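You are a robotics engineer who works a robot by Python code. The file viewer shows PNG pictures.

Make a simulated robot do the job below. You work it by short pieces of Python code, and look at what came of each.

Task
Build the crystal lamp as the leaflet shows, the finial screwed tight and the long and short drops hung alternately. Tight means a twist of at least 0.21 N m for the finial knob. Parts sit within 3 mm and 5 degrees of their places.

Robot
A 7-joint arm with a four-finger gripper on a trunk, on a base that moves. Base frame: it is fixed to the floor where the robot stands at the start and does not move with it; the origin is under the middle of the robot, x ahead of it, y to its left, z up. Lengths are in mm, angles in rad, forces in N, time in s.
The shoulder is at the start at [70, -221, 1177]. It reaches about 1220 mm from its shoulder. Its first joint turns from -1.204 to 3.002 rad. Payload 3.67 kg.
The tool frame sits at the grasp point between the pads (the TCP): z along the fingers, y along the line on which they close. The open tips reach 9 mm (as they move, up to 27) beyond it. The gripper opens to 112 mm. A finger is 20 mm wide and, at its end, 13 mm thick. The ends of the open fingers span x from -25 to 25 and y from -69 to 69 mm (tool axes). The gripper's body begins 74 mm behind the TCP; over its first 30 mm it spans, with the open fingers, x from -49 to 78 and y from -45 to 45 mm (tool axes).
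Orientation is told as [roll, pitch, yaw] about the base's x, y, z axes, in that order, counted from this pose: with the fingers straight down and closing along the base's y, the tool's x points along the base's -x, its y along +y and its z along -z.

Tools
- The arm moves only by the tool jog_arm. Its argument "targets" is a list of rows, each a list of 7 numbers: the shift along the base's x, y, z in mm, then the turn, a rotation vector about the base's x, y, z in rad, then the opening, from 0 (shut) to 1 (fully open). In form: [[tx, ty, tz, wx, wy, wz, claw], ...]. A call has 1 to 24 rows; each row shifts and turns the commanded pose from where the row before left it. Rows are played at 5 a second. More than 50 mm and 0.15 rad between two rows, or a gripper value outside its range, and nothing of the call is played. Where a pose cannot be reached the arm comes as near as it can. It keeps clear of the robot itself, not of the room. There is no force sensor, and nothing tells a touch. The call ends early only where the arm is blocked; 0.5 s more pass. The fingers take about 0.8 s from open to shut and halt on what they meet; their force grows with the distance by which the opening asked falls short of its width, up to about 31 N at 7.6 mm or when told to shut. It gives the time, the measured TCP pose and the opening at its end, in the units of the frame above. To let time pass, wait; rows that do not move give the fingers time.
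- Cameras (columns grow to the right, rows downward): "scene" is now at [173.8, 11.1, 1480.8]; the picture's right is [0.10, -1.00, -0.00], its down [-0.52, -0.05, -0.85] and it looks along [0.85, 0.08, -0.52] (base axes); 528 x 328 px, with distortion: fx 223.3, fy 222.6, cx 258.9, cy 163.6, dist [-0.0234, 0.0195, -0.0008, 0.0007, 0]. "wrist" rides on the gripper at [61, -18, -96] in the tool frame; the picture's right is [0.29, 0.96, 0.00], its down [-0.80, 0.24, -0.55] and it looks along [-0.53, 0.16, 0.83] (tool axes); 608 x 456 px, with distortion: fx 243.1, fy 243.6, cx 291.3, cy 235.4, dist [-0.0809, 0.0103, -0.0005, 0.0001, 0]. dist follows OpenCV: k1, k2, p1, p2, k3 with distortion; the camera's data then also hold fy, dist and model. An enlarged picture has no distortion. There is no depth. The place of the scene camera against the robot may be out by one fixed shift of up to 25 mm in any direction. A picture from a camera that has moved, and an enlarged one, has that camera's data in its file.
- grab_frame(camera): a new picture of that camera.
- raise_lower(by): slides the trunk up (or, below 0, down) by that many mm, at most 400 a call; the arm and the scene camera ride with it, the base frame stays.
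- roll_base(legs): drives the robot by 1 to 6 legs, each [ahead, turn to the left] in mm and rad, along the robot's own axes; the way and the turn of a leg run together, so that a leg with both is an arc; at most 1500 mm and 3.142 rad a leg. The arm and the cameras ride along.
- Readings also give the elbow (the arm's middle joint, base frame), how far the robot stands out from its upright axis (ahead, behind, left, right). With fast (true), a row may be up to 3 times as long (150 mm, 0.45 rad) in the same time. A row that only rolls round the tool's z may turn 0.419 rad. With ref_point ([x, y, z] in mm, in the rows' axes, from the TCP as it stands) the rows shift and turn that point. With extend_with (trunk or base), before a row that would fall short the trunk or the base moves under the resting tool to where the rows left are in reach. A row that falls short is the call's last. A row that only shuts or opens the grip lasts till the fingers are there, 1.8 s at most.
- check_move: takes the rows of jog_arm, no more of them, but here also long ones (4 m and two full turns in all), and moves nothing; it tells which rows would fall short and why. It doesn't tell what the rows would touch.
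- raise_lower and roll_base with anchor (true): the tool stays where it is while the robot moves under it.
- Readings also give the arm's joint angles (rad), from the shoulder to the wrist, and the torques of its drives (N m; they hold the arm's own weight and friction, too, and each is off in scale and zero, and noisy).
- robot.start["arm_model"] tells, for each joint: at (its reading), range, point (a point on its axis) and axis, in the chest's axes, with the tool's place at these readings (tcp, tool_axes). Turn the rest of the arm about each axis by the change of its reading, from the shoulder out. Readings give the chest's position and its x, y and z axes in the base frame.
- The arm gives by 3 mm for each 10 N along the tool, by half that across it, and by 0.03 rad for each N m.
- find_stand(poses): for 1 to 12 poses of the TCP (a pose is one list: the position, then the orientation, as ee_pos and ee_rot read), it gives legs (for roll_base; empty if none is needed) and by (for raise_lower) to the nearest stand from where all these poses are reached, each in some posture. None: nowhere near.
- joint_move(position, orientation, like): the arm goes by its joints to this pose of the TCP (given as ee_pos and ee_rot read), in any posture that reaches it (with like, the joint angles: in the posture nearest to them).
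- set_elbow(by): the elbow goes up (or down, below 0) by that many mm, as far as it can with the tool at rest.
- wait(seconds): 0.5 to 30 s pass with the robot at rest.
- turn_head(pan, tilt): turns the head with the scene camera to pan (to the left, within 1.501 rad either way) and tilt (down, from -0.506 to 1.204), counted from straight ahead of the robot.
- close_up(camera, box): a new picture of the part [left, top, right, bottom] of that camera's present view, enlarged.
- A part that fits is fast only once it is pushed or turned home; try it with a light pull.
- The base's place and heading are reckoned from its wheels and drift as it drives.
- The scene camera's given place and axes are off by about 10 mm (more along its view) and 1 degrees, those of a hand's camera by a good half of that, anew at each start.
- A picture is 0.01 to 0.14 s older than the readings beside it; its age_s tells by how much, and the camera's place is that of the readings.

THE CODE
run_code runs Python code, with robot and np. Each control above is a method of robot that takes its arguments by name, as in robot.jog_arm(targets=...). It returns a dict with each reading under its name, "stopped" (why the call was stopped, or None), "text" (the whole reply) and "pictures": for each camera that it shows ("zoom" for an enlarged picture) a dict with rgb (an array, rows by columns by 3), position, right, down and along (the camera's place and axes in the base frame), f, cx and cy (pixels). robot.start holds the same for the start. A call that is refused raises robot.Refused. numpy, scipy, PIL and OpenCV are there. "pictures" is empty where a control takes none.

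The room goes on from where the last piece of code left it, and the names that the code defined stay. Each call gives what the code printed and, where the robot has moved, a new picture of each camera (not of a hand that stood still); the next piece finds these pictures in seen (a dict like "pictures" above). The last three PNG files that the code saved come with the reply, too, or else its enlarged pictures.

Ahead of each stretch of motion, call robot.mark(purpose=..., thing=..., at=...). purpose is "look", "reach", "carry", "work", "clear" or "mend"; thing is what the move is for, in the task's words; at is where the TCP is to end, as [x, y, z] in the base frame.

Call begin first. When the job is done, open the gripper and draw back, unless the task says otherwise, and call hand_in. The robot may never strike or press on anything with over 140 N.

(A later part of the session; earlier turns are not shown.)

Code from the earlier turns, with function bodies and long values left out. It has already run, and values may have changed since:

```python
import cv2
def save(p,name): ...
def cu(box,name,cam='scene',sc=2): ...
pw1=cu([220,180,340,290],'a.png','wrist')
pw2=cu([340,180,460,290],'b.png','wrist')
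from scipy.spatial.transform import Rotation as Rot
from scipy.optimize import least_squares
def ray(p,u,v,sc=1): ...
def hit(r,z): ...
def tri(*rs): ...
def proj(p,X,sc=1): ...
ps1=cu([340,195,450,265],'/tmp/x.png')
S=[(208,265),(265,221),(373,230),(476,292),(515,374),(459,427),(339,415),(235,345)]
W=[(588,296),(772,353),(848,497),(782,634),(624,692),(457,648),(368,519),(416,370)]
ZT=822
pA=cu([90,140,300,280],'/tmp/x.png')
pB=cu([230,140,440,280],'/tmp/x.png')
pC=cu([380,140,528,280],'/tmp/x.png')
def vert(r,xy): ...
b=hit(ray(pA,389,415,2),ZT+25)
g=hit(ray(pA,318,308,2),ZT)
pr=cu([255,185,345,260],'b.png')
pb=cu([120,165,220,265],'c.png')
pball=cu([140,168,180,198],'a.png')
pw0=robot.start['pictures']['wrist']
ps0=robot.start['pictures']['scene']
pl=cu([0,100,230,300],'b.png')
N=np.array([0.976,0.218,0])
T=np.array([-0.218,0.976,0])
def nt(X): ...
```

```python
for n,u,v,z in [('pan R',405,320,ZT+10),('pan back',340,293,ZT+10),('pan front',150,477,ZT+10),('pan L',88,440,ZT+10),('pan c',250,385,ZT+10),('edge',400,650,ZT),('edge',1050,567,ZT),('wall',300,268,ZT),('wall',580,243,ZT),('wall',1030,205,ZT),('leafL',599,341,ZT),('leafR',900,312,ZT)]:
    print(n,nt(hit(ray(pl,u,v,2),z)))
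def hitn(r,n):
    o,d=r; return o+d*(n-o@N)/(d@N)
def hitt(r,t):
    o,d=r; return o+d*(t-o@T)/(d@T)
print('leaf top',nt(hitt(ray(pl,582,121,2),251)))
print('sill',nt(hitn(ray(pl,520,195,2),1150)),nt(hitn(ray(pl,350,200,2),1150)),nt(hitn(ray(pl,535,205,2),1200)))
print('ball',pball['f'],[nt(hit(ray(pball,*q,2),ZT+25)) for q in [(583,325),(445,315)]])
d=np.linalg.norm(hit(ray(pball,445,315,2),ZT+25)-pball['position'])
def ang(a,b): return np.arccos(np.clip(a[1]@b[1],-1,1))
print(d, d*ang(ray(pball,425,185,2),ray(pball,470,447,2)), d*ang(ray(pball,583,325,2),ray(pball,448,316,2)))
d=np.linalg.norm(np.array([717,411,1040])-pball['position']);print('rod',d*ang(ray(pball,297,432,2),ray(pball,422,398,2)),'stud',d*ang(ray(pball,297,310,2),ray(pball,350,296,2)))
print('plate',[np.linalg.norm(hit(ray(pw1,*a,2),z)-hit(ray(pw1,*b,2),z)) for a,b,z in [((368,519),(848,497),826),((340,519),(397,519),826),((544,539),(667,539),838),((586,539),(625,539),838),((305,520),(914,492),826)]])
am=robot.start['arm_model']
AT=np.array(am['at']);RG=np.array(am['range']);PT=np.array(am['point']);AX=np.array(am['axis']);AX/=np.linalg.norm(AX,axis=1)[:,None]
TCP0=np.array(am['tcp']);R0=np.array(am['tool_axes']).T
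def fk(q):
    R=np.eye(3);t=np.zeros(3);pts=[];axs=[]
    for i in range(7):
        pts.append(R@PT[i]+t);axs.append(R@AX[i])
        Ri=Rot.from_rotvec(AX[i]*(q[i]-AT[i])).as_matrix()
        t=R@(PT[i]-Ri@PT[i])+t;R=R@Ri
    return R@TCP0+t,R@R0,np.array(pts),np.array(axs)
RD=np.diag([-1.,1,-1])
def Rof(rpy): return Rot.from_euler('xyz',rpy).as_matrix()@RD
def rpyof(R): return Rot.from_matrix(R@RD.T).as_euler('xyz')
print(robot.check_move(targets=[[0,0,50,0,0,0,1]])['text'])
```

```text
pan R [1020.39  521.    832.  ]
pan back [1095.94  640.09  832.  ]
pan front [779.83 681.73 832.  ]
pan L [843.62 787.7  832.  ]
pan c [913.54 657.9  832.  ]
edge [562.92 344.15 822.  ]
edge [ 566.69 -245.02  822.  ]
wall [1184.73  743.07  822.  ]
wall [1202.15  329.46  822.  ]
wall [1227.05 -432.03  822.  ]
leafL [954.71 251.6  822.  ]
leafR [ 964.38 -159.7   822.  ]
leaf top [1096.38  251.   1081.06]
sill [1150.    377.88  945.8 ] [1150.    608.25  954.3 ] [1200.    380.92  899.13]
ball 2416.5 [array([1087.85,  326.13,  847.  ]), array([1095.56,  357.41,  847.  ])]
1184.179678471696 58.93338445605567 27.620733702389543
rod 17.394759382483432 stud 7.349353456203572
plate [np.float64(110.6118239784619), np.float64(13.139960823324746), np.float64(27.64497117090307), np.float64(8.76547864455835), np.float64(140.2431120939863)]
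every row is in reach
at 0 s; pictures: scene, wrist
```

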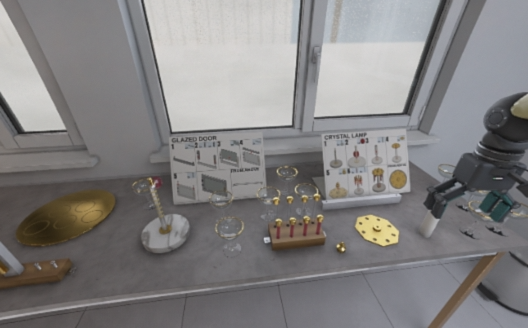

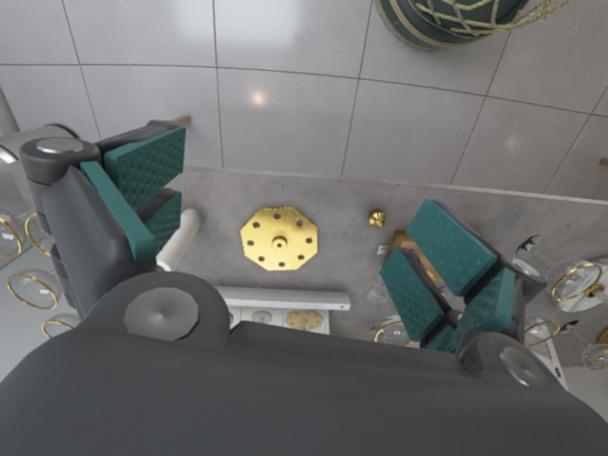

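```python
def ik(p,R,q0,it=200,wq=None):
    def res(q):
        a,b,_,_=fk(q)
        return np.r_[(a-p),200*Rot.from_matrix(b@R.T).as_rotvec(),0.5*(q-q0)]
    s=least_squares(res,np.clip(q0,RG[:,0]+1e-3,RG[:,1]-1e-3),bounds=(RG[:,0],RG[:,1]),max_nfev=it)
    return s.x,np.linalg.norm(s.fun[:6])
H0=np.arctan2(N[1],N[0])
def W(n,t,z): return n*N+t*T+np.array([0,0,z])
def Rz(a): return Rot.from_rotvec([0,0,a]).as_matrix()
def Rtool(yaw,tilt=0): # tilt: fingers lean to the hand's ahead (camera goes below)
    return Rz(yaw)@Rot.from_rotvec([0,-tilt,0]).as_matrix()@RD
yb=H0-np.radians(78)
keys=[('ball',W(1096,363,855),Rtool(yb,np.radians(48))),('rodtop',W(789,247,1130),Rtool(yb,np.radians(48))),('rodbot',W(789,247,885),Rtool(yb,np.radians(48))),
('sleeve',W(667,-718,965),Rtool(-1.2)),('sl top',W(789,247,1240),Rtool(-1.0)),('plate',W(702,-544,860),Rtool(-1.0)),('lamp',W(789,247,1080),Rtool(-1.0)),('drop',W(700,-200,950),Rtool(0.2))]
for (n,t,h,dz) in [(200,150,0.86,0),(200,150,0.55,0),(200,250,0.6,0),(200,200,0.7,60)]:
    print('stand',n,t,h,dz);c=W(n,t,1177+dz);q=AT.copy()
    for nm,p,R in keys:
        q,e=ik(Rz(-h)@(p-c),Rz(-h)@R,q)
        pts=fk(q)[2];el=Rz(h)@pts[3]+c;wr=Rz(h)@pts[5]+c
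        print('  ',nm,round(e,1),q,'reach',round(np.linalg.norm(pts[5]-pts[1])),'elbow',nt(el).round(),'wrist',nt(wr).round())
```

```text
stand 200 150 0.86 0
   ball 0.0 [ 1.87 -0.32 -0.51  1.22 -0.17 -1.12  2.12] reach 863 elbow [ 691.  423. 1293.] wrist [1062.  524. 1003.]
   rodtop 0.0 [ 2.79 -0.4  -0.04  2.14 -0.39 -1.09  2.28] reach 547 elbow [ 428.  296. 1614.] wrist [ 755.  408. 1278.]
   rodbot 0.0 [ 2.32 -0.4  -0.05  2.11 -0.51 -0.78  2.65] reach 557 elbow [ 569.  401. 1477.] wrist [ 755.  408. 1033.]
   sleeve 0.0 [ 2.97  0.94 -2.    1.49  0.66 -0.92 -0.23] reach 784 elbow [ 678. -318. 1455.] wrist [ 667. -718. 1187.]
   sl top 14.7 [ 2.97 -0.4  -0.44  2.11  0.49 -1.15  1.21] reach 558 elbow [ 369.  236. 1649.] wrist [ 810.  248. 1457.]
   plate 0.0 [ 2.97  0.85 -1.7   1.88  0.59 -0.5  -0.33] reach 648 elbow [ 676. -288. 1489.] wrist [ 702. -544. 1082.]
   lamp 0.0 [ 2.8  -0.4  -0.38  2.29  0.72 -0.79  1.05] reach 480 elbow [ 431.  285. 1621.] wrist [ 789.  247. 1301.]
   drop 1.2 [ 2.97  0.4  -1.21  2.51  0.15 -0.21 -0.73] reach 381 elbow [ 602. -116. 1635.] wrist [ 702. -201. 1171.]
stand 200 150 0.55 0
   ball 0.0 [ 1.83 -0.4  -0.1   0.9  -0.55 -1.36  2.26] reach 932 elbow [ 721.  306. 1264.] wrist [1062.  524. 1003.]
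   rodtop 0.0 [ 2.78 -0.38  0.33  1.96 -0.52 -1.23  2.41] reach 618 elbow [ 464.  221. 1613.] wrist [ 755.  408. 1278.]
   rodbot 0.0 [ 2.33 -0.4   0.3   1.94 -0.75 -1.02  2.81] reach 626 elbow [ 617.  285. 1478.] wrist [ 755.  408. 1033.]
   sleeve 0.0 [ 2.97  0.79 -1.4   1.58  0.08 -0.76  0.24] reach 757 elbow [ 528. -390. 1510.] wrist [ 667. -718. 1187.]
   sl top 0.0 [ 2.97  0.11  0.33  2.   -0.18 -1.02  1.96] reach 604 elbow [ 469.  -38. 1682.] wrist [ 789.  247. 1461.]
   plate 0.0 [ 2.97  0.81 -1.17  1.93 -0.29 -0.42  0.52] reach 632 elbow [ 535. -390. 1506.] wrist [ 702. -544. 1081.]
   lamp 0.0 [ 2.84 -0.27  0.1   2.14  0.35 -0.7   1.46] reach 547 elbow [ 464.  156. 1645.] wrist [ 789.  247. 1301.]
   drop 0.0 [ 2.92  0.43 -0.67  2.48 -0.71 -0.29  0.28] reach 398 elbow [ 535. -219. 1623.] wrist [ 700. -200. 1172.]
stand 200 250 0.6 0
   ball 0.0 [ 1.93 -0.4  -0.3   1.21 -0.4  -1.1   2.19] reach 864 elbow [ 707.  423. 1312.] wrist [1062.  524. 1003.]
   rodtop 0.0 [ 2.85 -0.4   0.12  2.16 -0.51 -1.02  2.28] reach 539 elbow [ 429.  327. 1624.] wrist [ 755.  408. 1278.]
   rodbot 0.0 [ 2.36 -0.4   0.11  2.13 -0.77 -0.78  2.79] reach 549 elbow [ 606.  397. 1491.] wrist [ 755.  408. 1033.]
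   sleeve 0.0 [ 2.97  0.96 -1.56  1.26  0.21 -0.93  0.11] reach 851 elbow [ 556. -326. 1443.] wrist [ 667. -718. 1187.]
   sl top 23.9 [ 2.97 -0.4  -0.33  2.06  0.49 -1.18  1.07] reach 577 elbow [ 385.  293. 1647.] wrist [ 823.  243. 1454.]
   plate 0.0 [ 2.97  0.89 -1.34  1.7  -0.01 -0.55  0.18] reach 717 elbow [ 561. -302. 1473.] wrist [ 702. -544. 1082.]
   lamp 0.0 [ 2.86 -0.29 -0.17  2.27  0.52 -0.7   1.1 ] reach 492 elbow [ 455.  269. 1647.] wrist [ 789.  247. 1301.]
   drop 0.0 [ 2.97  0.46 -0.97  2.37 -0.36 -0.31 -0.29] reach 445 elbow [ 535. -133. 1619.] wrist [ 700. -200. 1171.]
stand 200 200 0.7 60
   ball 0.0 [ 1.79 -0.4  -0.46  1.13 -0.23 -1.09  2.17] reach 883 elbow [ 703.  425. 1309.] wrist [1062.  524. 1003.]
   rodtop 0.0 [ 2.72 -0.4   0.09  2.15 -0.49 -0.99  2.4 ] reach 541 elbow [ 471.  325. 1658.] wrist [ 755.  408. 1278.]
   rodbot 0.0 [ 2.22 -0.4   0.05  2.06 -0.73 -0.76  2.84] reach 577 elbow [ 626.  404. 1497.] wrist [ 755.  408. 1033.]
   sleeve 0.0 [ 2.09  1.02 -1.56  1.39 -1.94  1.18  2.7 ] reach 815 elbow [ 762. -278. 1357.] wrist [ 667. -718. 1186.]
   sl top 138.1 [ 2.97 -0.4  -0.38  2.5  -1.59  0.64  3.  ] reach 384 elbow [ 380.  260. 1708.] wrist [ 706.  148. 1372.]
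   plate 0.0 [ 2.37  0.88 -1.31  1.77 -2.09  0.66  2.52] reach 690 elbow [ 753. -238. 1449.] wrist [ 702. -544. 1082.]
   lamp 0.0 [ 2.73  0.45  0.24  2.3  -0.85 -0.69  2.47] reach 479 elbow [ 662.  -53. 1656.] wrist [ 789.  247. 1301.]
   drop 0.0 [ 2.97  0.6  -1.02  2.44 -0.95 -0.18  0.33] reach 416 elbow [ 591. -204. 1640.] wrist [ 700. -200. 1171.]
at 0 s; pictures: none, as the robot has not moved
```

```python
def ikm(p,R,q0):
    def res(q):
        a,b,_,_=fk(q)
        m=np.minimum(q-RG[:,0],RG[:,1]-q)
        return np.r_[(a-p),200*Rot.from_matrix(b@R.T).as_rotvec(),0.2*(q-q0),3*np.maximum(0,0.5-m)]
    s=least_squares(res,np.clip(q0,RG[:,0]+1e-3,RG[:,1]-1e-3),bounds=(RG[:,0],RG[:,1]),max_nfev=60)
    q=s.x
    return q,np.linalg.norm(s.fun[:6]),np.minimum(q-RG[:,0],RG[:,1]-q).min()
for (n,t,h,dz,dz2) in [(200,200,0.7,0,150),(150,200,0.8,0,150),(150,250,0.7,0,150),(200,250,0.45,0,150),(180,300,0.6,0,150)]:
    print('stand',n,t,h,dz);q=AT.copy()
    for i,(nm,p,R) in enumerate(keys):
        c=W(n,t,1177+(dz if i<3 else dz2))
        q,e,m=ikm(Rz(-h)@(p-c),Rz(-h)@R,q)
        pts=fk(q)[2];el=Rz(h)@pts[3]+c;wr=Rz(h)@pts[5]+c
        print('  ',nm,round(e,1),round(m,2),q,'reach',round(np.linalg.norm(pts[5]-pts[1])),'elbow',nt(el).round())
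```

```text
stand 200 200 0.7 0
   ball 0.0 0.46 [ 1.91  0.06  0.33  1.19 -1.1  -1.43  2.55] reach 869 elbow [ 818.  252. 1316.]
   rodtop 0.0 0.24 [ 2.73  0.04  0.35  2.13 -0.84 -1.36  2.7 ] reach 549 elbow [ 581.  142. 1639.]
   rodbot 0.0 0.11 [ 2.33 -0.26  0.16  2.11 -0.84 -0.91  2.89] reach 558 elbow [ 644.  339. 1497.]
   sleeve 0.0 0.35 [ 1.56  1.04 -1.28  1.36 -1.62  1.3   2.65] reach 825 elbow [ 786. -269. 1314.]
   sl top 0.1 0.2 [ 2.77  0.65  0.42  2.26 -0.92 -0.99  2.57] reach 493 elbow [ 668. -149. 1708.]
   plate 0.0 0.48 [ 2.49  1.05 -1.23  1.7   0.88 -0.46 -0.52] reach 715 elbow [ 713. -309. 1502.]
   lamp 0.0 0.21 [ 2.59  0.04  0.    2.3  -0.13 -0.29  1.81] reach 475 elbow [ 643.  156. 1751.]
   drop 0.0 0.13 [ 2.46  0.57 -0.9   2.38 -1.25  0.25  0.74] reach 439 elbow [ 757. -104. 1640.]
stand 150 200 0.8 0
   ball 0.0 0.49 [ 1.9   0.09  0.13  1.11 -0.95 -1.35  2.43] reach 888 elbow [ 771.  296. 1312.]
   rodtop 0.0 0.24 [ 2.73  0.05  0.17  2.1  -0.84 -1.31  2.62] reach 563 elbow [ 544.  169. 1638.]
   rodbot 0.0 0.19 [ 2.3  -0.2   0.    2.08 -0.82 -0.86  2.81] reach 572 elbow [ 612.  360. 1490.]
   sleeve 0.0 0.26 [ 1.48  1.15 -1.25  1.25 -1.61  1.33  2.74] reach 854 elbow [ 747. -257. 1300.]
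   sl top 0.1 0.3 [ 2.61  1.04  0.65  2.21 -1.17 -1.34  2.7 ] reach 516 elbow [ 711. -219. 1556.]
   plate 0.0 0.49 [ 2.11  1.04 -1.17  1.61 -1.92  0.72  2.51] reach 746 elbow [ 759. -222. 1434.]
   lamp 0.0 0.27 [ 2.6   0.48  0.06  2.25 -0.99 -0.54  2.51] reach 499 elbow [ 687.    2. 1703.]
   drop 0.0 0.21 [ 2.76  0.76 -1.03  2.3  -1.   -0.02  0.42] reach 475 elbow [ 663. -182. 1651.]
stand 150 250 0.7 0
   ball 0.0 0.47 [ 1.9   0.07  0.21  1.13 -1.05 -1.36  2.44] reach 884 elbow [ 773.  293. 1312.]
   rodtop 0.0 0.24 [ 2.73  0.08  0.23  2.12 -0.91 -1.31  2.62] reach 555 elbow [ 542.  170. 1639.]
   rodbot 0.0 0.16 [ 2.31 -0.19  0.05  2.09 -0.92 -0.86  2.84] reach 564 elbow [ 623.  362. 1494.]
   sleeve 0.0 0.18 [ 1.42  1.11 -1.23  1.11 -1.6   1.36  2.82] reach 890 elbow [ 711. -249. 1286.]
   sl top 99.6 0.0 [ 2.74 -0.4  -0.5   2.45 -1.59  0.64  3.  ] reach 411 elbow [ 422.  354. 1762.]
   plate 0.0 0.48 [ 1.76  0.91 -1.06  1.51 -1.76  0.93  2.52] reach 780 elbow [ 772. -160. 1364.]
   lamp 0.0 0.27 [ 2.57  0.54  0.14  2.24 -1.07 -0.61  2.5 ] reach 502 elbow [ 677.  -20. 1686.]
   drop 0.0 0.27 [ 2.7   0.74 -0.94  2.23 -0.18 -0.07 -0.44] reach 505 elbow [ 641. -163. 1648.]
stand 200 250 0.45 0
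   ball 0.0 0.36 [ 1.79 -0.04  0.64  1.07 -1.36 -1.59  2.5 ] reach 898 elbow [ 808.  208. 1263.]
   rodtop 0.0 0.28 [ 2.64  0.05  0.59  2.07 -0.96 -1.45  2.72] reach 573 elbow [ 591.  109. 1618.]
   rodbot 0.0 0.02 [ 2.29 -0.2   0.4   2.05 -1.06 -1.09  2.98] reach 582 elbow [ 684.  259. 1485.]
   sleeve 0.0 0.24 [ 1.55  0.8  -1.28  1.24 -1.65  1.31  2.76] reach 856 elbow [ 738. -258. 1309.]
   sl top 0.0 0.33 [ 2.59  0.57  0.66  2.18 -0.93 -1.02  2.48] reach 527 elbow [ 633. -145. 1694.]
   plate 0.0 0.47 [ 2.5   1.02 -0.86  1.6   0.03 -0.4   0.2 ] reach 749 elbow [ 586. -357. 1510.]
   lamp 0.0 0.29 [ 2.53  0.09  0.24  2.22 -0.57 -0.4   2.14] reach 511 elbow [ 644.   89. 1733.]
   drop 0.0 0.23 [ 2.53  0.6  -0.61  2.29 -1.12 -0.05  0.54] reach 483 elbow [ 648. -192. 1650.]
stand 180 300 0.6 0
   ball 0.1 0.31 [ 1.96 -0.1   0.07  1.24 -0.9  -1.21  2.41] reach 856 elbow [ 765.  352. 1341.]
   rodtop 0.0 0.21 [ 2.76  0.09  0.3   2.19 -0.96 -1.31  2.65] reach 525 elbow [ 551.  172. 1645.]
   rodbot 0.0 0.08 [ 2.33 -0.22  0.11  2.16 -1.02 -0.84  2.92] reach 535 elbow [ 648.  374. 1501.]
   sleeve 0.0 0.15 [ 1.4   1.09 -1.23  0.98 -1.6   1.37  2.86] reach 916 elbow [ 694. -246. 1279.]
   sl top 92.0 0.0 [ 2.78 -0.4  -0.46  2.47 -1.67  0.65  3.  ] reach 401 elbow [ 443.  370. 1770.]
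   plate 0.0 0.48 [ 1.69  0.86 -1.04  1.44 -1.76  0.97  2.52] reach 802 elbow [ 773. -149. 1347.]
   lamp 0.0 0.22 [ 2.57  0.56  0.19  2.29 -1.16 -0.63  2.52] reach 480 elbow [ 679.  -28. 1681.]
   drop 0.0 0.29 [ 2.67  0.73 -0.91  2.21 -0.11 -0.09 -0.59] reach 516 elbow [ 637. -151. 1646.]
at 0 s; pictures: none, as the robot has not moved
```

```python
pf1=cu([85,110,215,270],'a.png','wrist')
pf2=cu([370,190,510,350],'b.png','wrist')
pf3=cu([415,165,528,245],'c.png','scene')
st0=robot.start
Rt=Rof(st0['ee_rot']);Pt=np.array(st0['ee_pos'])
print(st0['ee_rot'],Pt)
Rc=np.c_[pw0['right'],pw0['down'],pw0['along']]
print(Rt.T@(pw0['position']-Pt)); print(np.round(Rt.T@Rc,4).tolist())
```

```text
[-0.001, 0.001, -0.001] [ 604.3 -417.1 1102.8]
[ 61.88 -17.96 -97.52]
[[0.2888, -0.7967, -0.531], [0.9574, 0.2391, 0.1618], [-0.002, -0.5551, 0.8318]]
at 0 s; pictures: a.png, b.png, c.png
```

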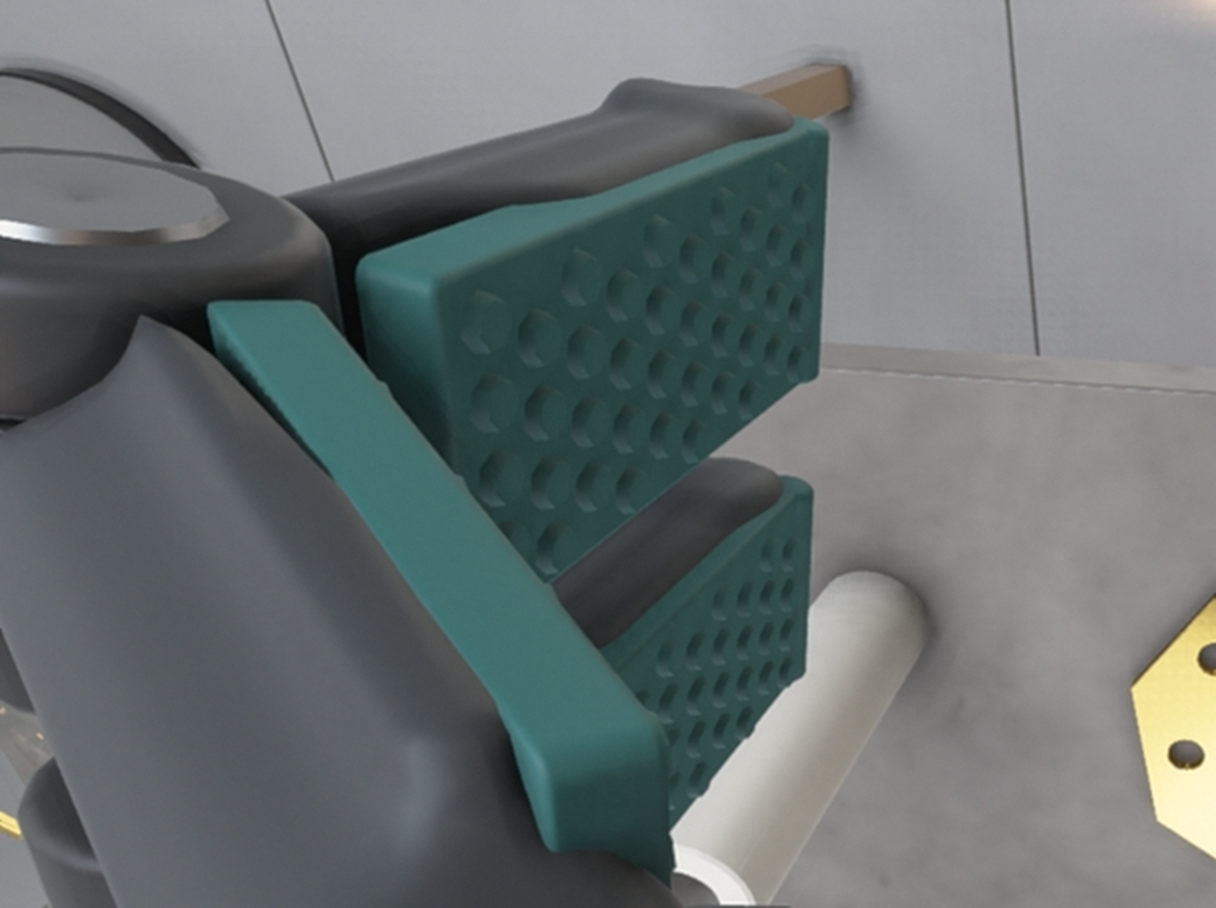

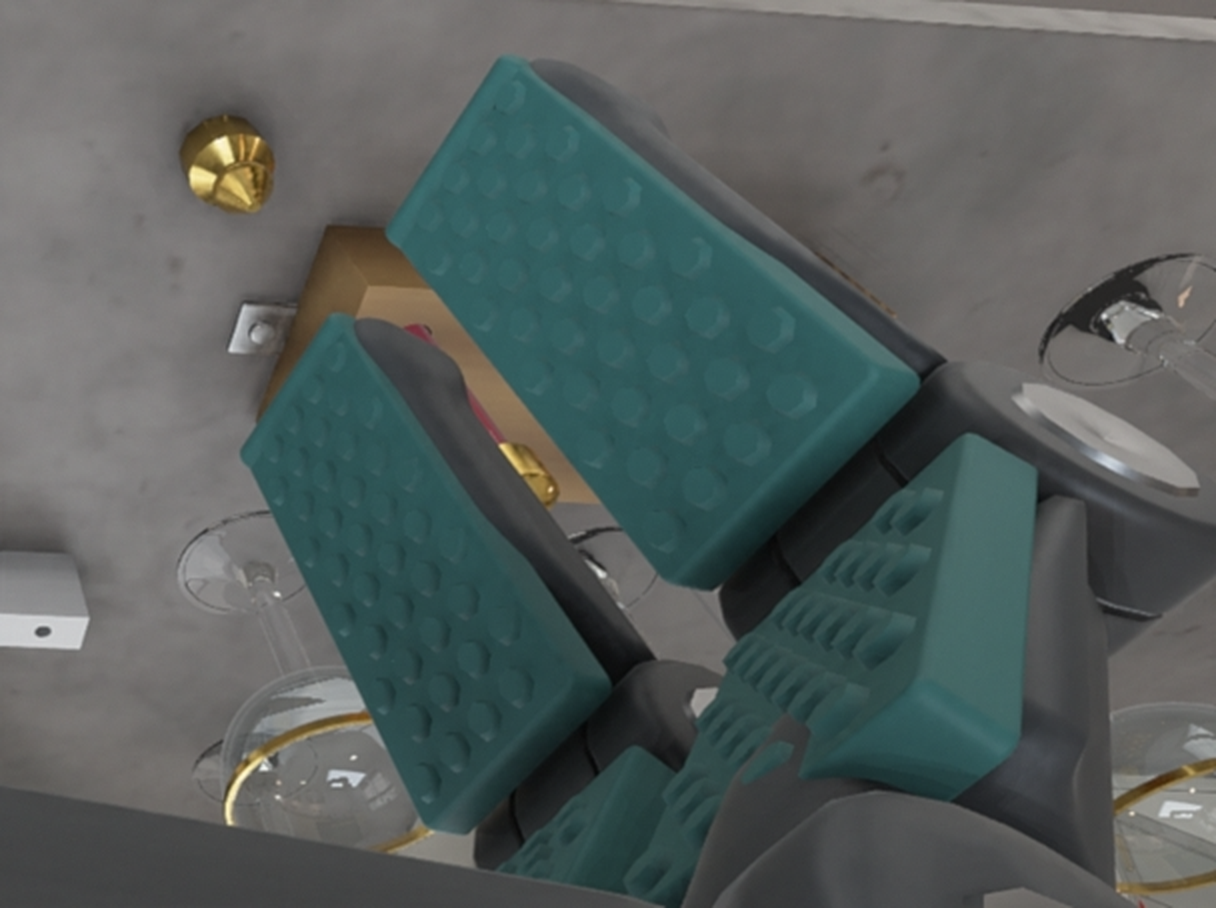

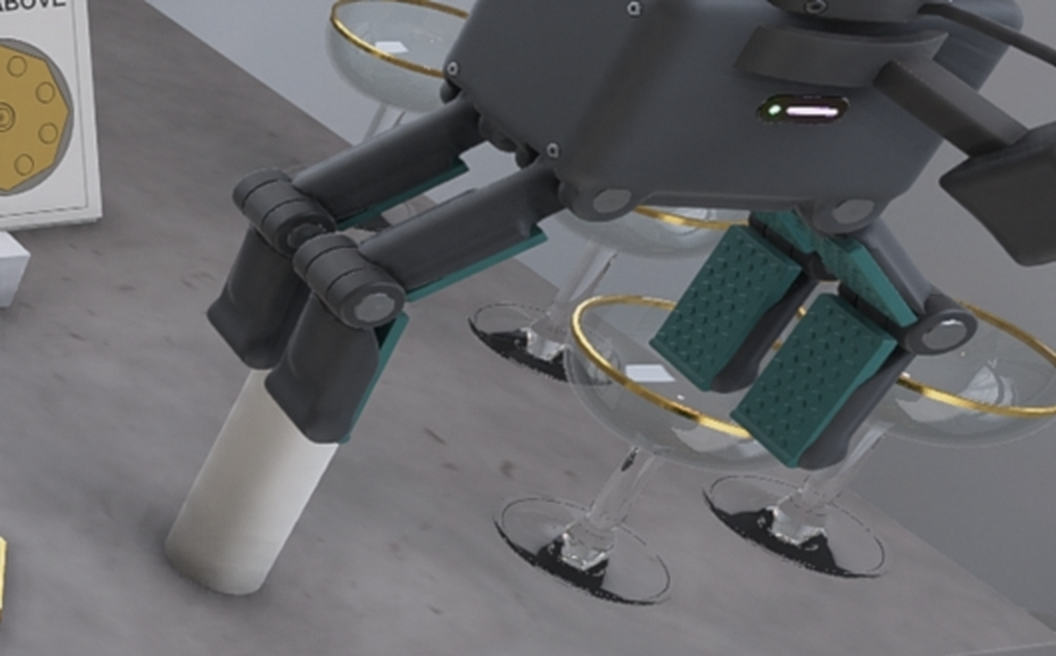

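```python
def totool(r,Rt,Pt): return Rt.T@(r[0]-Pt),Rt.T@r[1]
tips=[(pf1,828,126,(25,-56,9)),(pf1,818,379,(5,-56,9)),(pf1,813,486,(-5,-56,9)),(pf1,805,673,(-25,-56,9)),
(pf2,499,58,(25,56,9)),(pf2,386,235,(5,56,9)),(pf2,330,315,(-5,56,9)),(pf2,240,456,(-25,56,9))]
for p,u,v,X in tips: print(X,hit(totool(ray(p,u,v,2),Rt,Pt),9))
for (u,v),X in [((650,344),(-25,-56,9)),((705,390),(-5,-56,9)),((731,416),(5,-56,9)),((792,466),(25,-56,9)),((345,443),(25,56,9))]:
    print(X,hit(totool(ray(pf3,u,v,2),Rt,Pt),9))
```

```text
(25, -56, 9) [ 33.16 -54.88   9.  ]
(5, -56, 9) [ 12.54 -54.69   9.  ]
(-5, -56, 9) [  2.34 -54.66   9.  ]
(-25, -56, 9) [-18.14 -54.53   9.  ]
(25, 56, 9) [33.55 59.85  9.  ]
(5, 56, 9) [13.63 60.42  9.  ]
(-5, 56, 9) [ 3.24 60.22  9.  ]
(-25, 56, 9) [-17.18  60.77   9.  ]
(-25, -56, 9) [-44.35 -82.87   9.  ]
(-5, -56, 9) [-24.22 -84.37   9.  ]
(5, -56, 9) [-13.24 -83.69   9.  ]
(25, -56, 9) [  6.56 -85.57   9.  ]
(25, 56, 9) [ 9.12 36.3   9.  ]
at 0 s; pictures: none, as the robot has not moved
```

```python
OBS=[]   # (picture, u, v, point id, stand, tool pose or None)
def camof(p): return 'scene' if p['rgb'].shape[1]==528 else 'wrist'
def add(p,pid,u,v,stand,pose=None,sc=2,w=1.0):
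    o,d=ray(p,u,v,sc);Rc=np.c_[p['right'],p['down'],p['along']]
    U,_,Vt=np.linalg.svd(Rc);Rn=U@Vt
    OBS.append(dict(cam=camof(p),o=o,R=Rn,d=np.linalg.solve(Rc,d),pid=pid,stand=stand,pose=pose,w=w))
pose0=(Pt.copy(),Rt.copy())
for i in range(8):
    add(ps1,f'ph{i}',*S[i],0);add(pw1,f'ph{i}',*W_[(i+3)%8],0) if False else None
Wp=[(588,296),(772,353),(848,497),(782,634),(624,692),(457,648),(368,519),(416,370)]
for i in range(8): add(pw1,f'ph{i}',*Wp[(i+3)%8],0)
add(ps1,'boss',365,297,0);add(pw1,'boss',605,539,0)
add(ps1,'fintip',40,440,0);add(pw2,'fintip',440,386,0)
add(pr,'rackFRb',739,522,0);add(pw2,'rackFRb',553,413,0)
add(pr,'rackFRt',750,455,0);add(pw2,'rackFRt',613,505,0)
for p,u,v,X in tips: add(p,('tool',)+X,u,v,0,pose0)
for (u,v),X in [((650,344),(-25,-56,9)),((705,390),(-5,-56,9)),((731,416),(5,-56,9)),((792,466),(25,-56,9))]: add(pf3,('tool',)+X,u,v,0,pose0,w=0.3)
add(pball,'rodtip',298,228,0);add(pball,'balltop',427,222,0,w=0.3)
robot.mark(purpose='reach',thing='red crystal ball',at=[994,589,855])
r=robot.raise_lower(by=100)
r=robot.roll_base(legs=[[0,0.95],[220,0]]);print(r['text'])
r=robot.turn_head(pan=-0.55,tilt=0.75);print(r['text'])
```

```text
t: 6.5
ee_pos: [825.7, 424.8, 1203.5]
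ee_rot: [0.0, 0.0, 0.943]
width: 112.0
joint angles: [2.88, 0.415, -0.134, 2.037, -0.496, -0.833, 0.098]
joint torques: [23.93, -19.44, 7.99, -10.08, 0.24, 0.09, -0.34]
elbow: [617.6, 109.2, 1721.6]
trunk travel left (down, up): [-723.0, 117.0]
robot x, y, heading: [130.7, 178.7, 0.945]
stands out: [662.0, 280.0, 300.0, 515.0]
chest position: [133.2, 180.2, 1274.4]
chest axes: [[0.5875, 0.8092, 0.0003], [-0.8092, 0.5875, 0.0003], [0.0, -0.0004, 1.0]]
head pan, tilt: [0.096, 0.546]
t: 8.0
ee_pos: [826.1, 424.9, 1203.0]
ee_rot: [0.0, 0.0, 0.943]
width: 112.0
joint angles: [2.88, 0.415, -0.134, 2.037, -0.496, -0.833, 0.098]
joint torques: [24.1, -18.5, 9.44, -9.95, 0.35, -0.05, -0.33]
elbow: [617.6, 109.2, 1721.6]
trunk travel left (down, up): [-723.0, 117.0]
robot x, y, heading: [130.6, 178.6, 0.945]
stands out: [663.0, 280.0, 300.0, 515.0]
chest position: [133.6, 180.4, 1274.3]
chest axes: [[0.5875, 0.8092, -0.0001], [-0.8092, 0.5875, 0.0004], [0.0004, -0.0002, 1.0]]
head pan, tilt: [-0.55, 0.752]
at 8 s; pictures: scene, wrist
```

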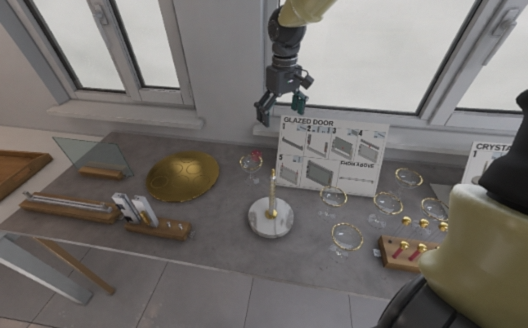

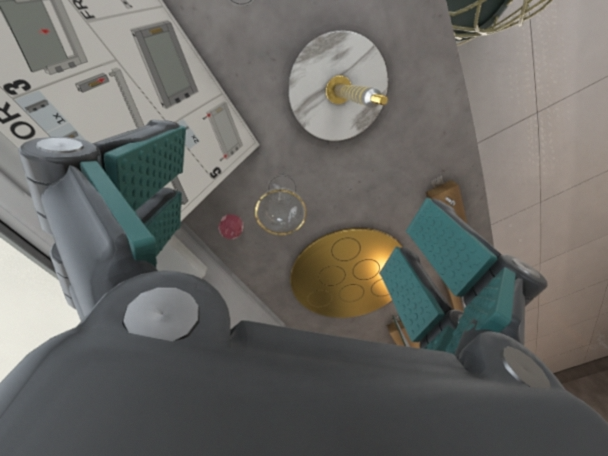

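```python
s1=r;pose1=(np.array(r['ee_pos']),Rof(r['ee_rot']))
q1=cu([205,165,315,250],'a.png','wrist')
q2=cu([285,25,405,145],'b.png','wrist')
q3=cu([225,143,305,245],'c.png')
print(pose1[1].T@(q1['position']-pose1[0]),q3['position'])
```

```text
[ 61.12 -17.42 -94.8 ] [ 266.7  264.  1554.4]
at 8 s; pictures: a.png, b.png, c.png
```

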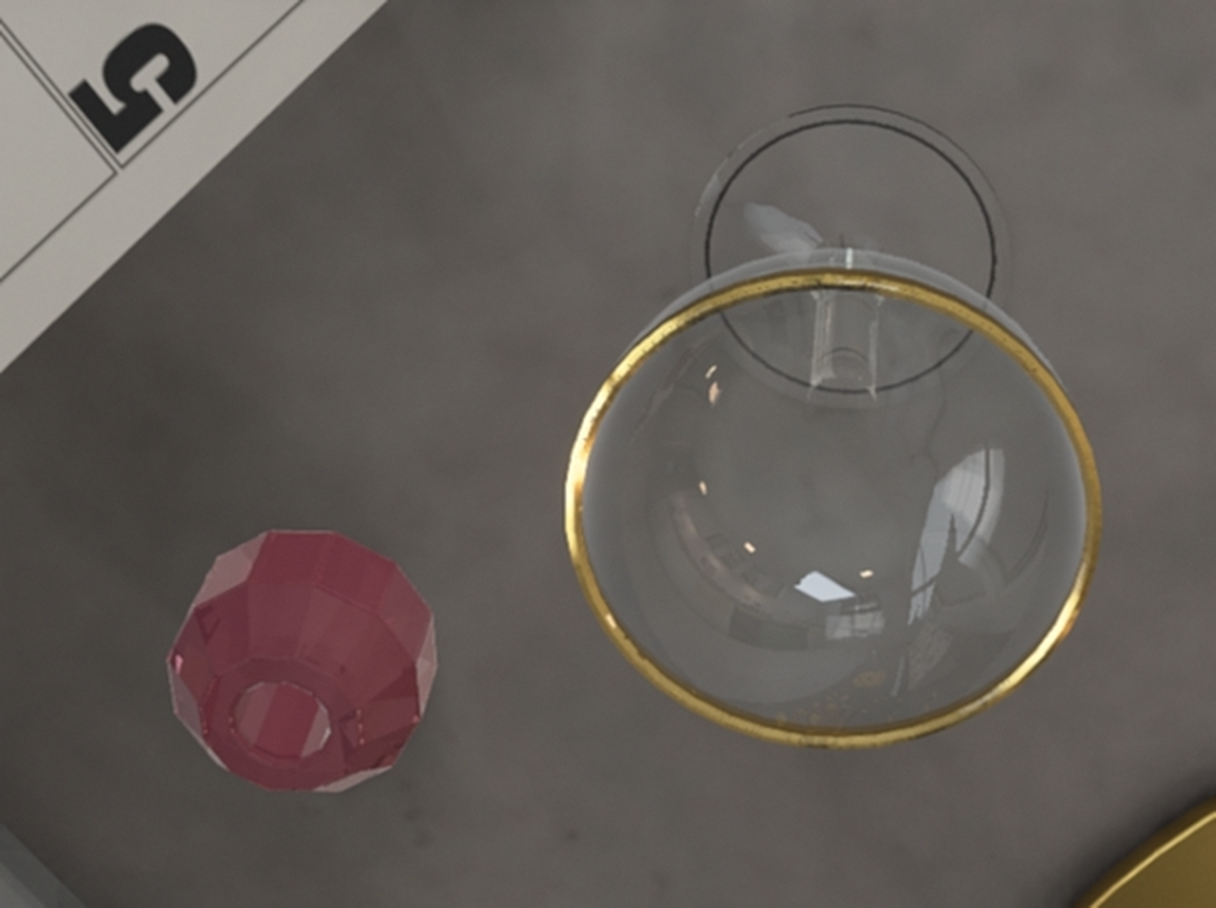

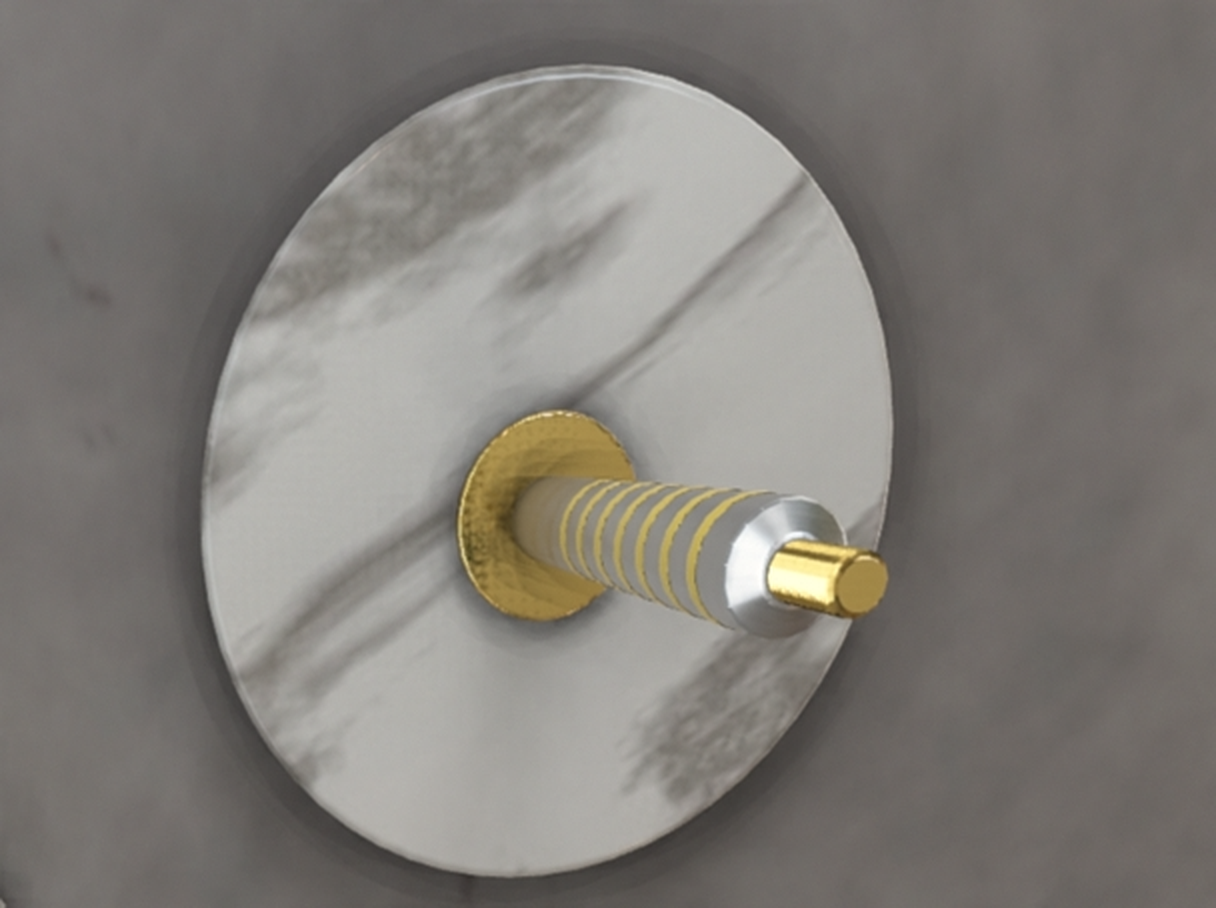

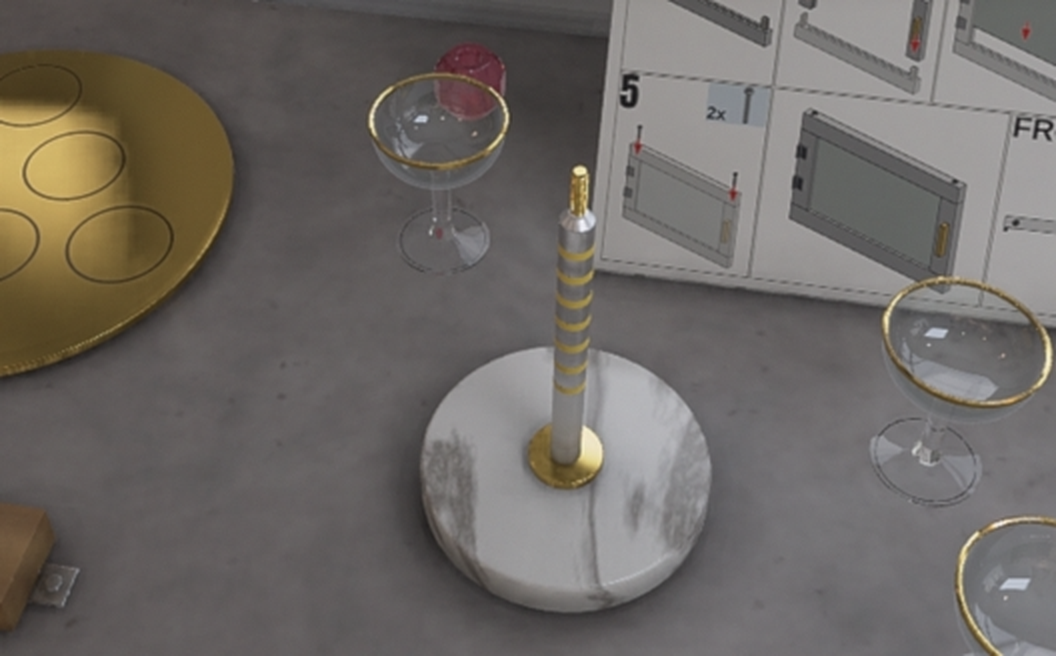

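```python
q4=cu([0,0,270,200],'a.png','wrist')
q5=cu([270,110,395,200],'b.png')
q6=cu([240,60,330,130],'c.png')
```

```text
at 8 s; pictures: a.png, b.png, c.png
```

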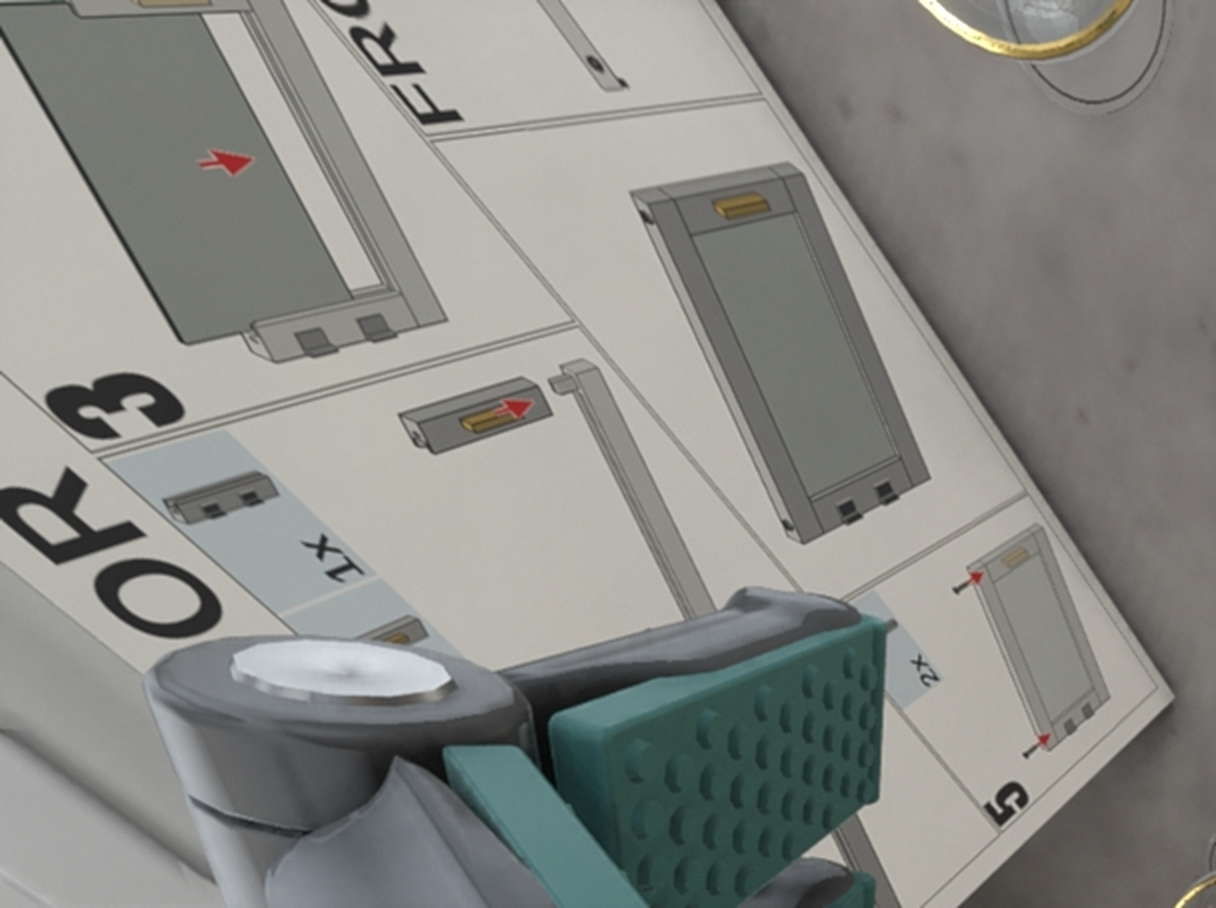

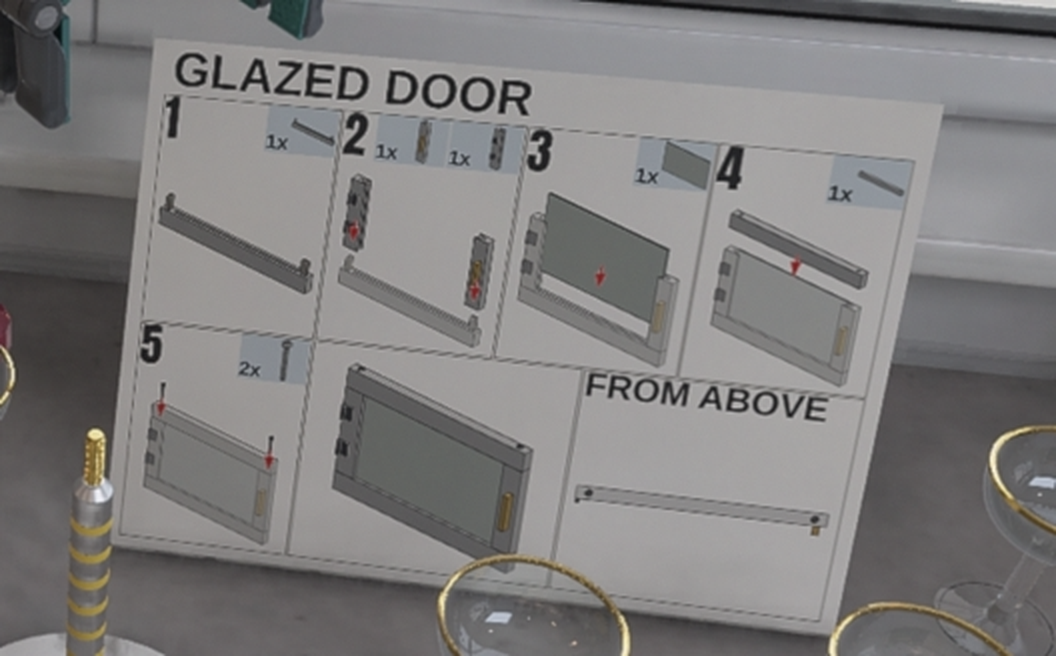

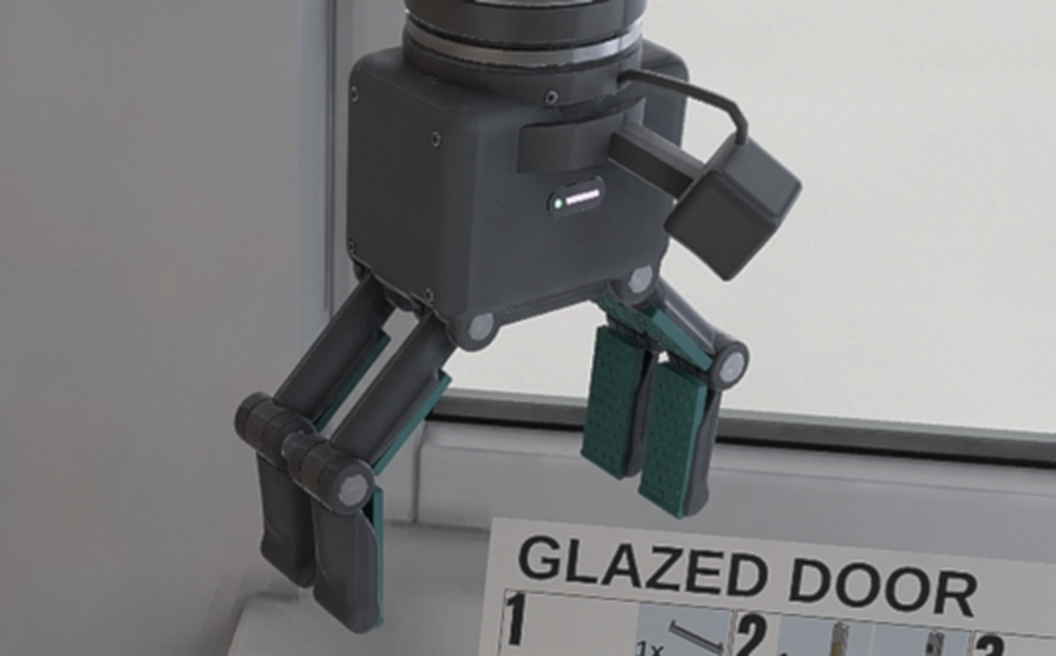

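```python
for pid,a,b in [('Lbl',(1174,698),(107,545)),('Lg5',(998,831),(141,320)),('L56',(1026,493),(288,553)),('L23m',(577,324),(495,356)),('L23t',(97,455),(526,127)),('LFAt',(431,139),(583,368)),('Lar3',(254,160),(599,288)),('LFAb',(762,97),(550,586))]:
    add(q4,pid,*a,1);add(q5,pid,*b,1)
add(q1,'Lg5',120,169,1);add(pb,'Lbl',554,256,0);add(pA,'Lar3',690,89,0,w=.5);add(pA,'LFAt',694,135,0,w=.5)
add(q2,'rodtip',861,584,1);add(q3,'rodtip',580,171,1);add(q2,'collar',549,515,1,w=.5);add(q3,'collar',567,453,1,w=.5);add(pb,'collar',498,418,0,w=.5)
add(q1,'balltop',281,720,1);add(q3,'balltop',471,60,1,w=.3)
add(q1,'gfoot',851,256,1,w=.5);add(q3,'gfoot',444,238,1,w=.5)
add(q1,'grim',833,508,1,w=.3);add(q3,'grim',439,121,1,w=.3)
for (u,v),X in [((581,454),(-25,-56,9)),((619,478),(-5,-56,9)),((638,491),(5,-56,9)),((680,518),(25,-56,9)),((383,624),(25,56,9))]: add(q6,('tool',)+X,u,v,1,pose1,w=0.3)
CONS=[('vert','rodtip','collar')]+[('level','ph0',f'ph{i}') for i in range(1,8)]
HEAD={0:0.0,1:0.945}
CAL=dict(wt=np.zeros(3),wr=np.zeros(3),st=np.zeros(3),sr=np.zeros(3),ss=np.zeros(3));PTS={};STAND={}
def ba(ref,verbose=True,sig=0.001):
    ids=sorted({o['pid'] for o in OBS if not isinstance(o['pid'],tuple)})
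    stands=sorted({o['stand'] for o in OBS}-{ref})
    ix={k:i for i,k in enumerate(ids)}
    X0=[]
    for k in ids:
        rs=[(o['o'],o['R']@o['d']) for o in OBS if o['pid']==k]
        X0.append(PTS[k] if k in PTS else (tri(*rs)[0] if len(rs)>1 and np.linalg.norm(rs[0][0]-rs[-1][0])>20 else hit(rs[0],850)))
    x0=np.r_[CAL['wt'],CAL['wr']*1e3,CAL['st'],CAL['sr']*1e3,CAL['ss'],np.zeros(3*len(stands)),np.ravel(X0)]
    n0=15+3*len(stands)
    O=np.array([o['o'] for o in OBS]);RR=np.array([o['R'] for o in OBS]);D=np.array([o['d'] for o in OBS]);D/=np.linalg.norm(D,axis=1)[:,None]
    isw=np.array([o['cam']=='wrist' for o in OBS]);ww=np.array([o['w'] for o in OBS])
    ist=np.array([isinstance(o['pid'],tuple) for o in OBS])
    pi=np.array([0 if t else ix[o['pid']] for o,t in zip(OBS,ist)])
    TP=np.array([(o['pose'][0]+o['pose'][1]@np.array(o['pid'][1:],float)) if t else np.zeros(3) for o,t in zip(OBS,ist)])
    # tool points seen by the wrist camera: use the nominal mount
    for i,o in enumerate(OBS):
        if ist[i] and isw[i]: TP[i]=o['o']+o['R']@MR.T@(np.array(o['pid'][1:],float)-MT)
    HH=np.array([Rz(HEAD[o['stand']]) for o in OBS]);sn=np.array([o['stand'] for o in OBS])
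    def res(x,full=False):
        wt,wr,st,sr,ss=x[:15].reshape(5,3);X=x[n0:].reshape(-1,3)
        P=X[pi].copy()
        for j,s in enumerate(stands):
            a=x[15+3*j:18+3*j];m=sn==s
            P[m]=P[m]@Rz(a[2]*1e-3).T+np.r_[a[:2],0]
        P[ist]=TP[ist]
        o=O+np.einsum('nij,nj->ni',RR,np.where(isw[:,None],wt,st))+np.where(isw[:,None],0,HH@ss)
        v=np.einsum('nji,nj->ni',RR,P-o)
        v=np.where(isw[:,None],v@Rot.from_rotvec(wr*1e-3).as_matrix(),v@Rot.from_rotvec(sr*1e-3).as_matrix())
        L=np.linalg.norm(v,axis=1);e=v/L[:,None]-D
        if full: return e*L[:,None]
        sg=np.sqrt(sig**2+(0.5/L)**2)
        out=[(e*(ww/sg)[:,None]).ravel(),wt/5,wr/10,st/10,sr/17,ss/12,x[15:n0]/np.tile([15,15,20],len(stands)),(x[n0:]-x0[n0:])/300]
        for c in CONS:
            if c[1] in ix and c[2] in ix:
                dd=X[ix[c[1]]]-X[ix[c[2]]]
                out.append(dd[:2]/0.3 if c[0]=='vert' else dd[2:]/0.3)
        return np.concatenate(out)
    s=least_squares(res,x0,loss='soft_l1',f_scale=2)
    x=s.x;a=x[:15].reshape(5,3)
    CAL.update(wt=a[0],wr=a[1]*1e-3,st=a[2],sr=a[3]*1e-3,ss=a[4])
    for k in ids: PTS[k]=x[n0:].reshape(-1,3)[ix[k]]
    for j,sx in enumerate(stands): STAND[sx]=x[15+3*j:18+3*j]
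    sd=np.sqrt(np.diag(np.linalg.inv(s.jac.T@s.jac)))
    global SD;SD={k:sd[n0:].reshape(-1,3)[ix[k]] for k in ids}
    if verbose:
        print('cal',a.round(1).tolist());print('sd',sd[:15].reshape(5,3).round(1).tolist());print('stands',STAND)
        e=np.linalg.norm(res(x,True),axis=1);print('rms',np.sqrt((e**2).mean()).round(2),[(OBS[i]['pid'],OBS[i]['cam'],OBS[i]['stand'],e[i].round(1)) for i in np.argsort(-e)[:6]])
MT=np.array([61.3,-17.8,-96.])
def ortho(R): U,_,Vt=np.linalg.svd(R);return U@Vt
def camR(p): return ortho(np.c_[p['right'],p['down'],p['along']])
MR=ortho(Rt.T@camR(pw0)+pose1[1].T@camR(q1));print(np.round(pose1[1].T@camR(q1),4).tolist())
ba(1)
for k in ['rodtip','collar','balltop','gfoot','grim','Lbl','ph0','boss']: print(k,PTS[k],nt(PTS[k]),SD[k])
```

```text
[[0.2876, -0.7977, -0.5301], [0.9578, 0.2381, 0.1612], [-0.0024, -0.5541, 0.8325]]
cal [[-4.7, 6.0, 5.2], [2.7, -1.6, 5.5], [-1.0, 5.2, 5.3], [12.1, -0.0, 10.3], [0.5, -1.2, -12.5]]
sd [[0.7, 0.5, 0.4], [3.5, 4.6, 2.8], [5.9, 7.9, 5.7], [4.2, 4.2, 3.0], [6.9, 6.0, 8.8]]
stands {0: array([-1.61,  1.43,  7.69])}
rms 0.64 [('LFAt', 'scene', 0, np.float64(1.9)), ('balltop', 'scene', 1, np.float64(1.9)), ('Lbl', 'scene', 1, np.float64(1.6)), ('balltop', 'scene', 0, np.float64(1.5)), ('Lg5', 'scene', 1, np.float64(1.4)), ('grim', 'scene', 1, np.float64(1.3))]
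rodtip [ 738.52  412.76 1059.41] [ 810.78  241.86 1059.41] [1.06 0.85 2.52]
collar [738.51 412.75 829.98] [810.77 241.84 829.98] [1.12 0.9  5.54]
balltop [1037.35  598.11  845.89] [1142.84  357.62  845.89] [5.22 4.57 8.33]
gfoot [896.83 559.81 799.73] [997.34 350.87 799.73] [3.17 3.36 7.52]
grim [896.84 559.56 910.39] [997.3  350.62 910.39] [3.74 4.36 8.01]
Lbl [906.77 456.61 801.76] [984.54 247.98 801.76] [2.49 1.72 5.85]
ph0 [ 847.89 -335.31  802.66] [ 754.44 -512.11  802.66] [7.18 8.26 4.37]
boss [ 822.34 -387.71  815.11] [ 718.08 -557.68  815.11] [7.47 8.72 4.6 ]
at 8 s; pictures: none, as the robot has not moved
```

```python
CUR=1
def fix(p):
    R=camR(p);q=dict(p)
    if camof(p)=='wrist': o=p['position']+R@CAL['wt'];R2=R@Rot.from_rotvec(CAL['wr']).as_matrix()
    else: o=p['position']+R@CAL['st']+Rz(HEAD[CUR])@CAL['ss'];R2=R@Rot.from_rotvec(CAL['sr']).as_matrix()
    q.update(position=o,right=R2[:,0],down=R2[:,1],along=R2[:,2]);return q
def cr(p,u,v,sc=2): return ray(fix(p),u,v,sc)
def toolpose(p):
    R=camR(p)@MR.T; return p['position']-R@MT,R
ZT=799
w1=seen['wrist'];c1=seen['scene']
print('ball',hit(cr(q1,281,720),ZT+49),hit(cr(q1,302,660),ZT+25),np.linalg.norm(hit(cr(q1,168,665),ZT+25)-hit(cr(q1,437,660),ZT+25)),np.linalg.norm(hit(cr(q1,232,718),ZT+49)-hit(cr(q1,330,724),ZT+49)))
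print('glass dia',np.linalg.norm(hit(cr(q1,565,500),910)-hit(cr(q1,1102,515),910)))
print('wall',nt(hit(cr(q1,0,825),ZT)),nt(hit(cr(q1,85,905),ZT)),nt(hit(cr(q3,500,28),ZT)),nt(hit(cr(w1,284,326,1),ZT)))
print('tray',nt(hit(cr(q1,1130,855),ZT+5)),nt(hit(cr(q3,233,170),ZT+5)))
print('leaf top',nt(hitt(cr(q5,155,39),248)))
q7=cu([150,200,290,340],'a.png','wrist');q8=cu([170,100,290,190],'b.png')
```

```text
ball [1036.3  597.1  848. ] [1036.86  596.96  824.  ] 58.14657557235602 20.18844064032776
glass dia 91.26447178892744
wall [1246.38  362.83  799.  ] [1245.68  391.24  799.  ] [1240.59  350.93  799.  ] [1257.82  756.06  799.  ]
tray [1023.13  510.22  804.  ] [1036.98  517.74  804.  ]
leaf top [1152.59  248.   1052.09]
at 8 s; pictures: a.png, b.png
```

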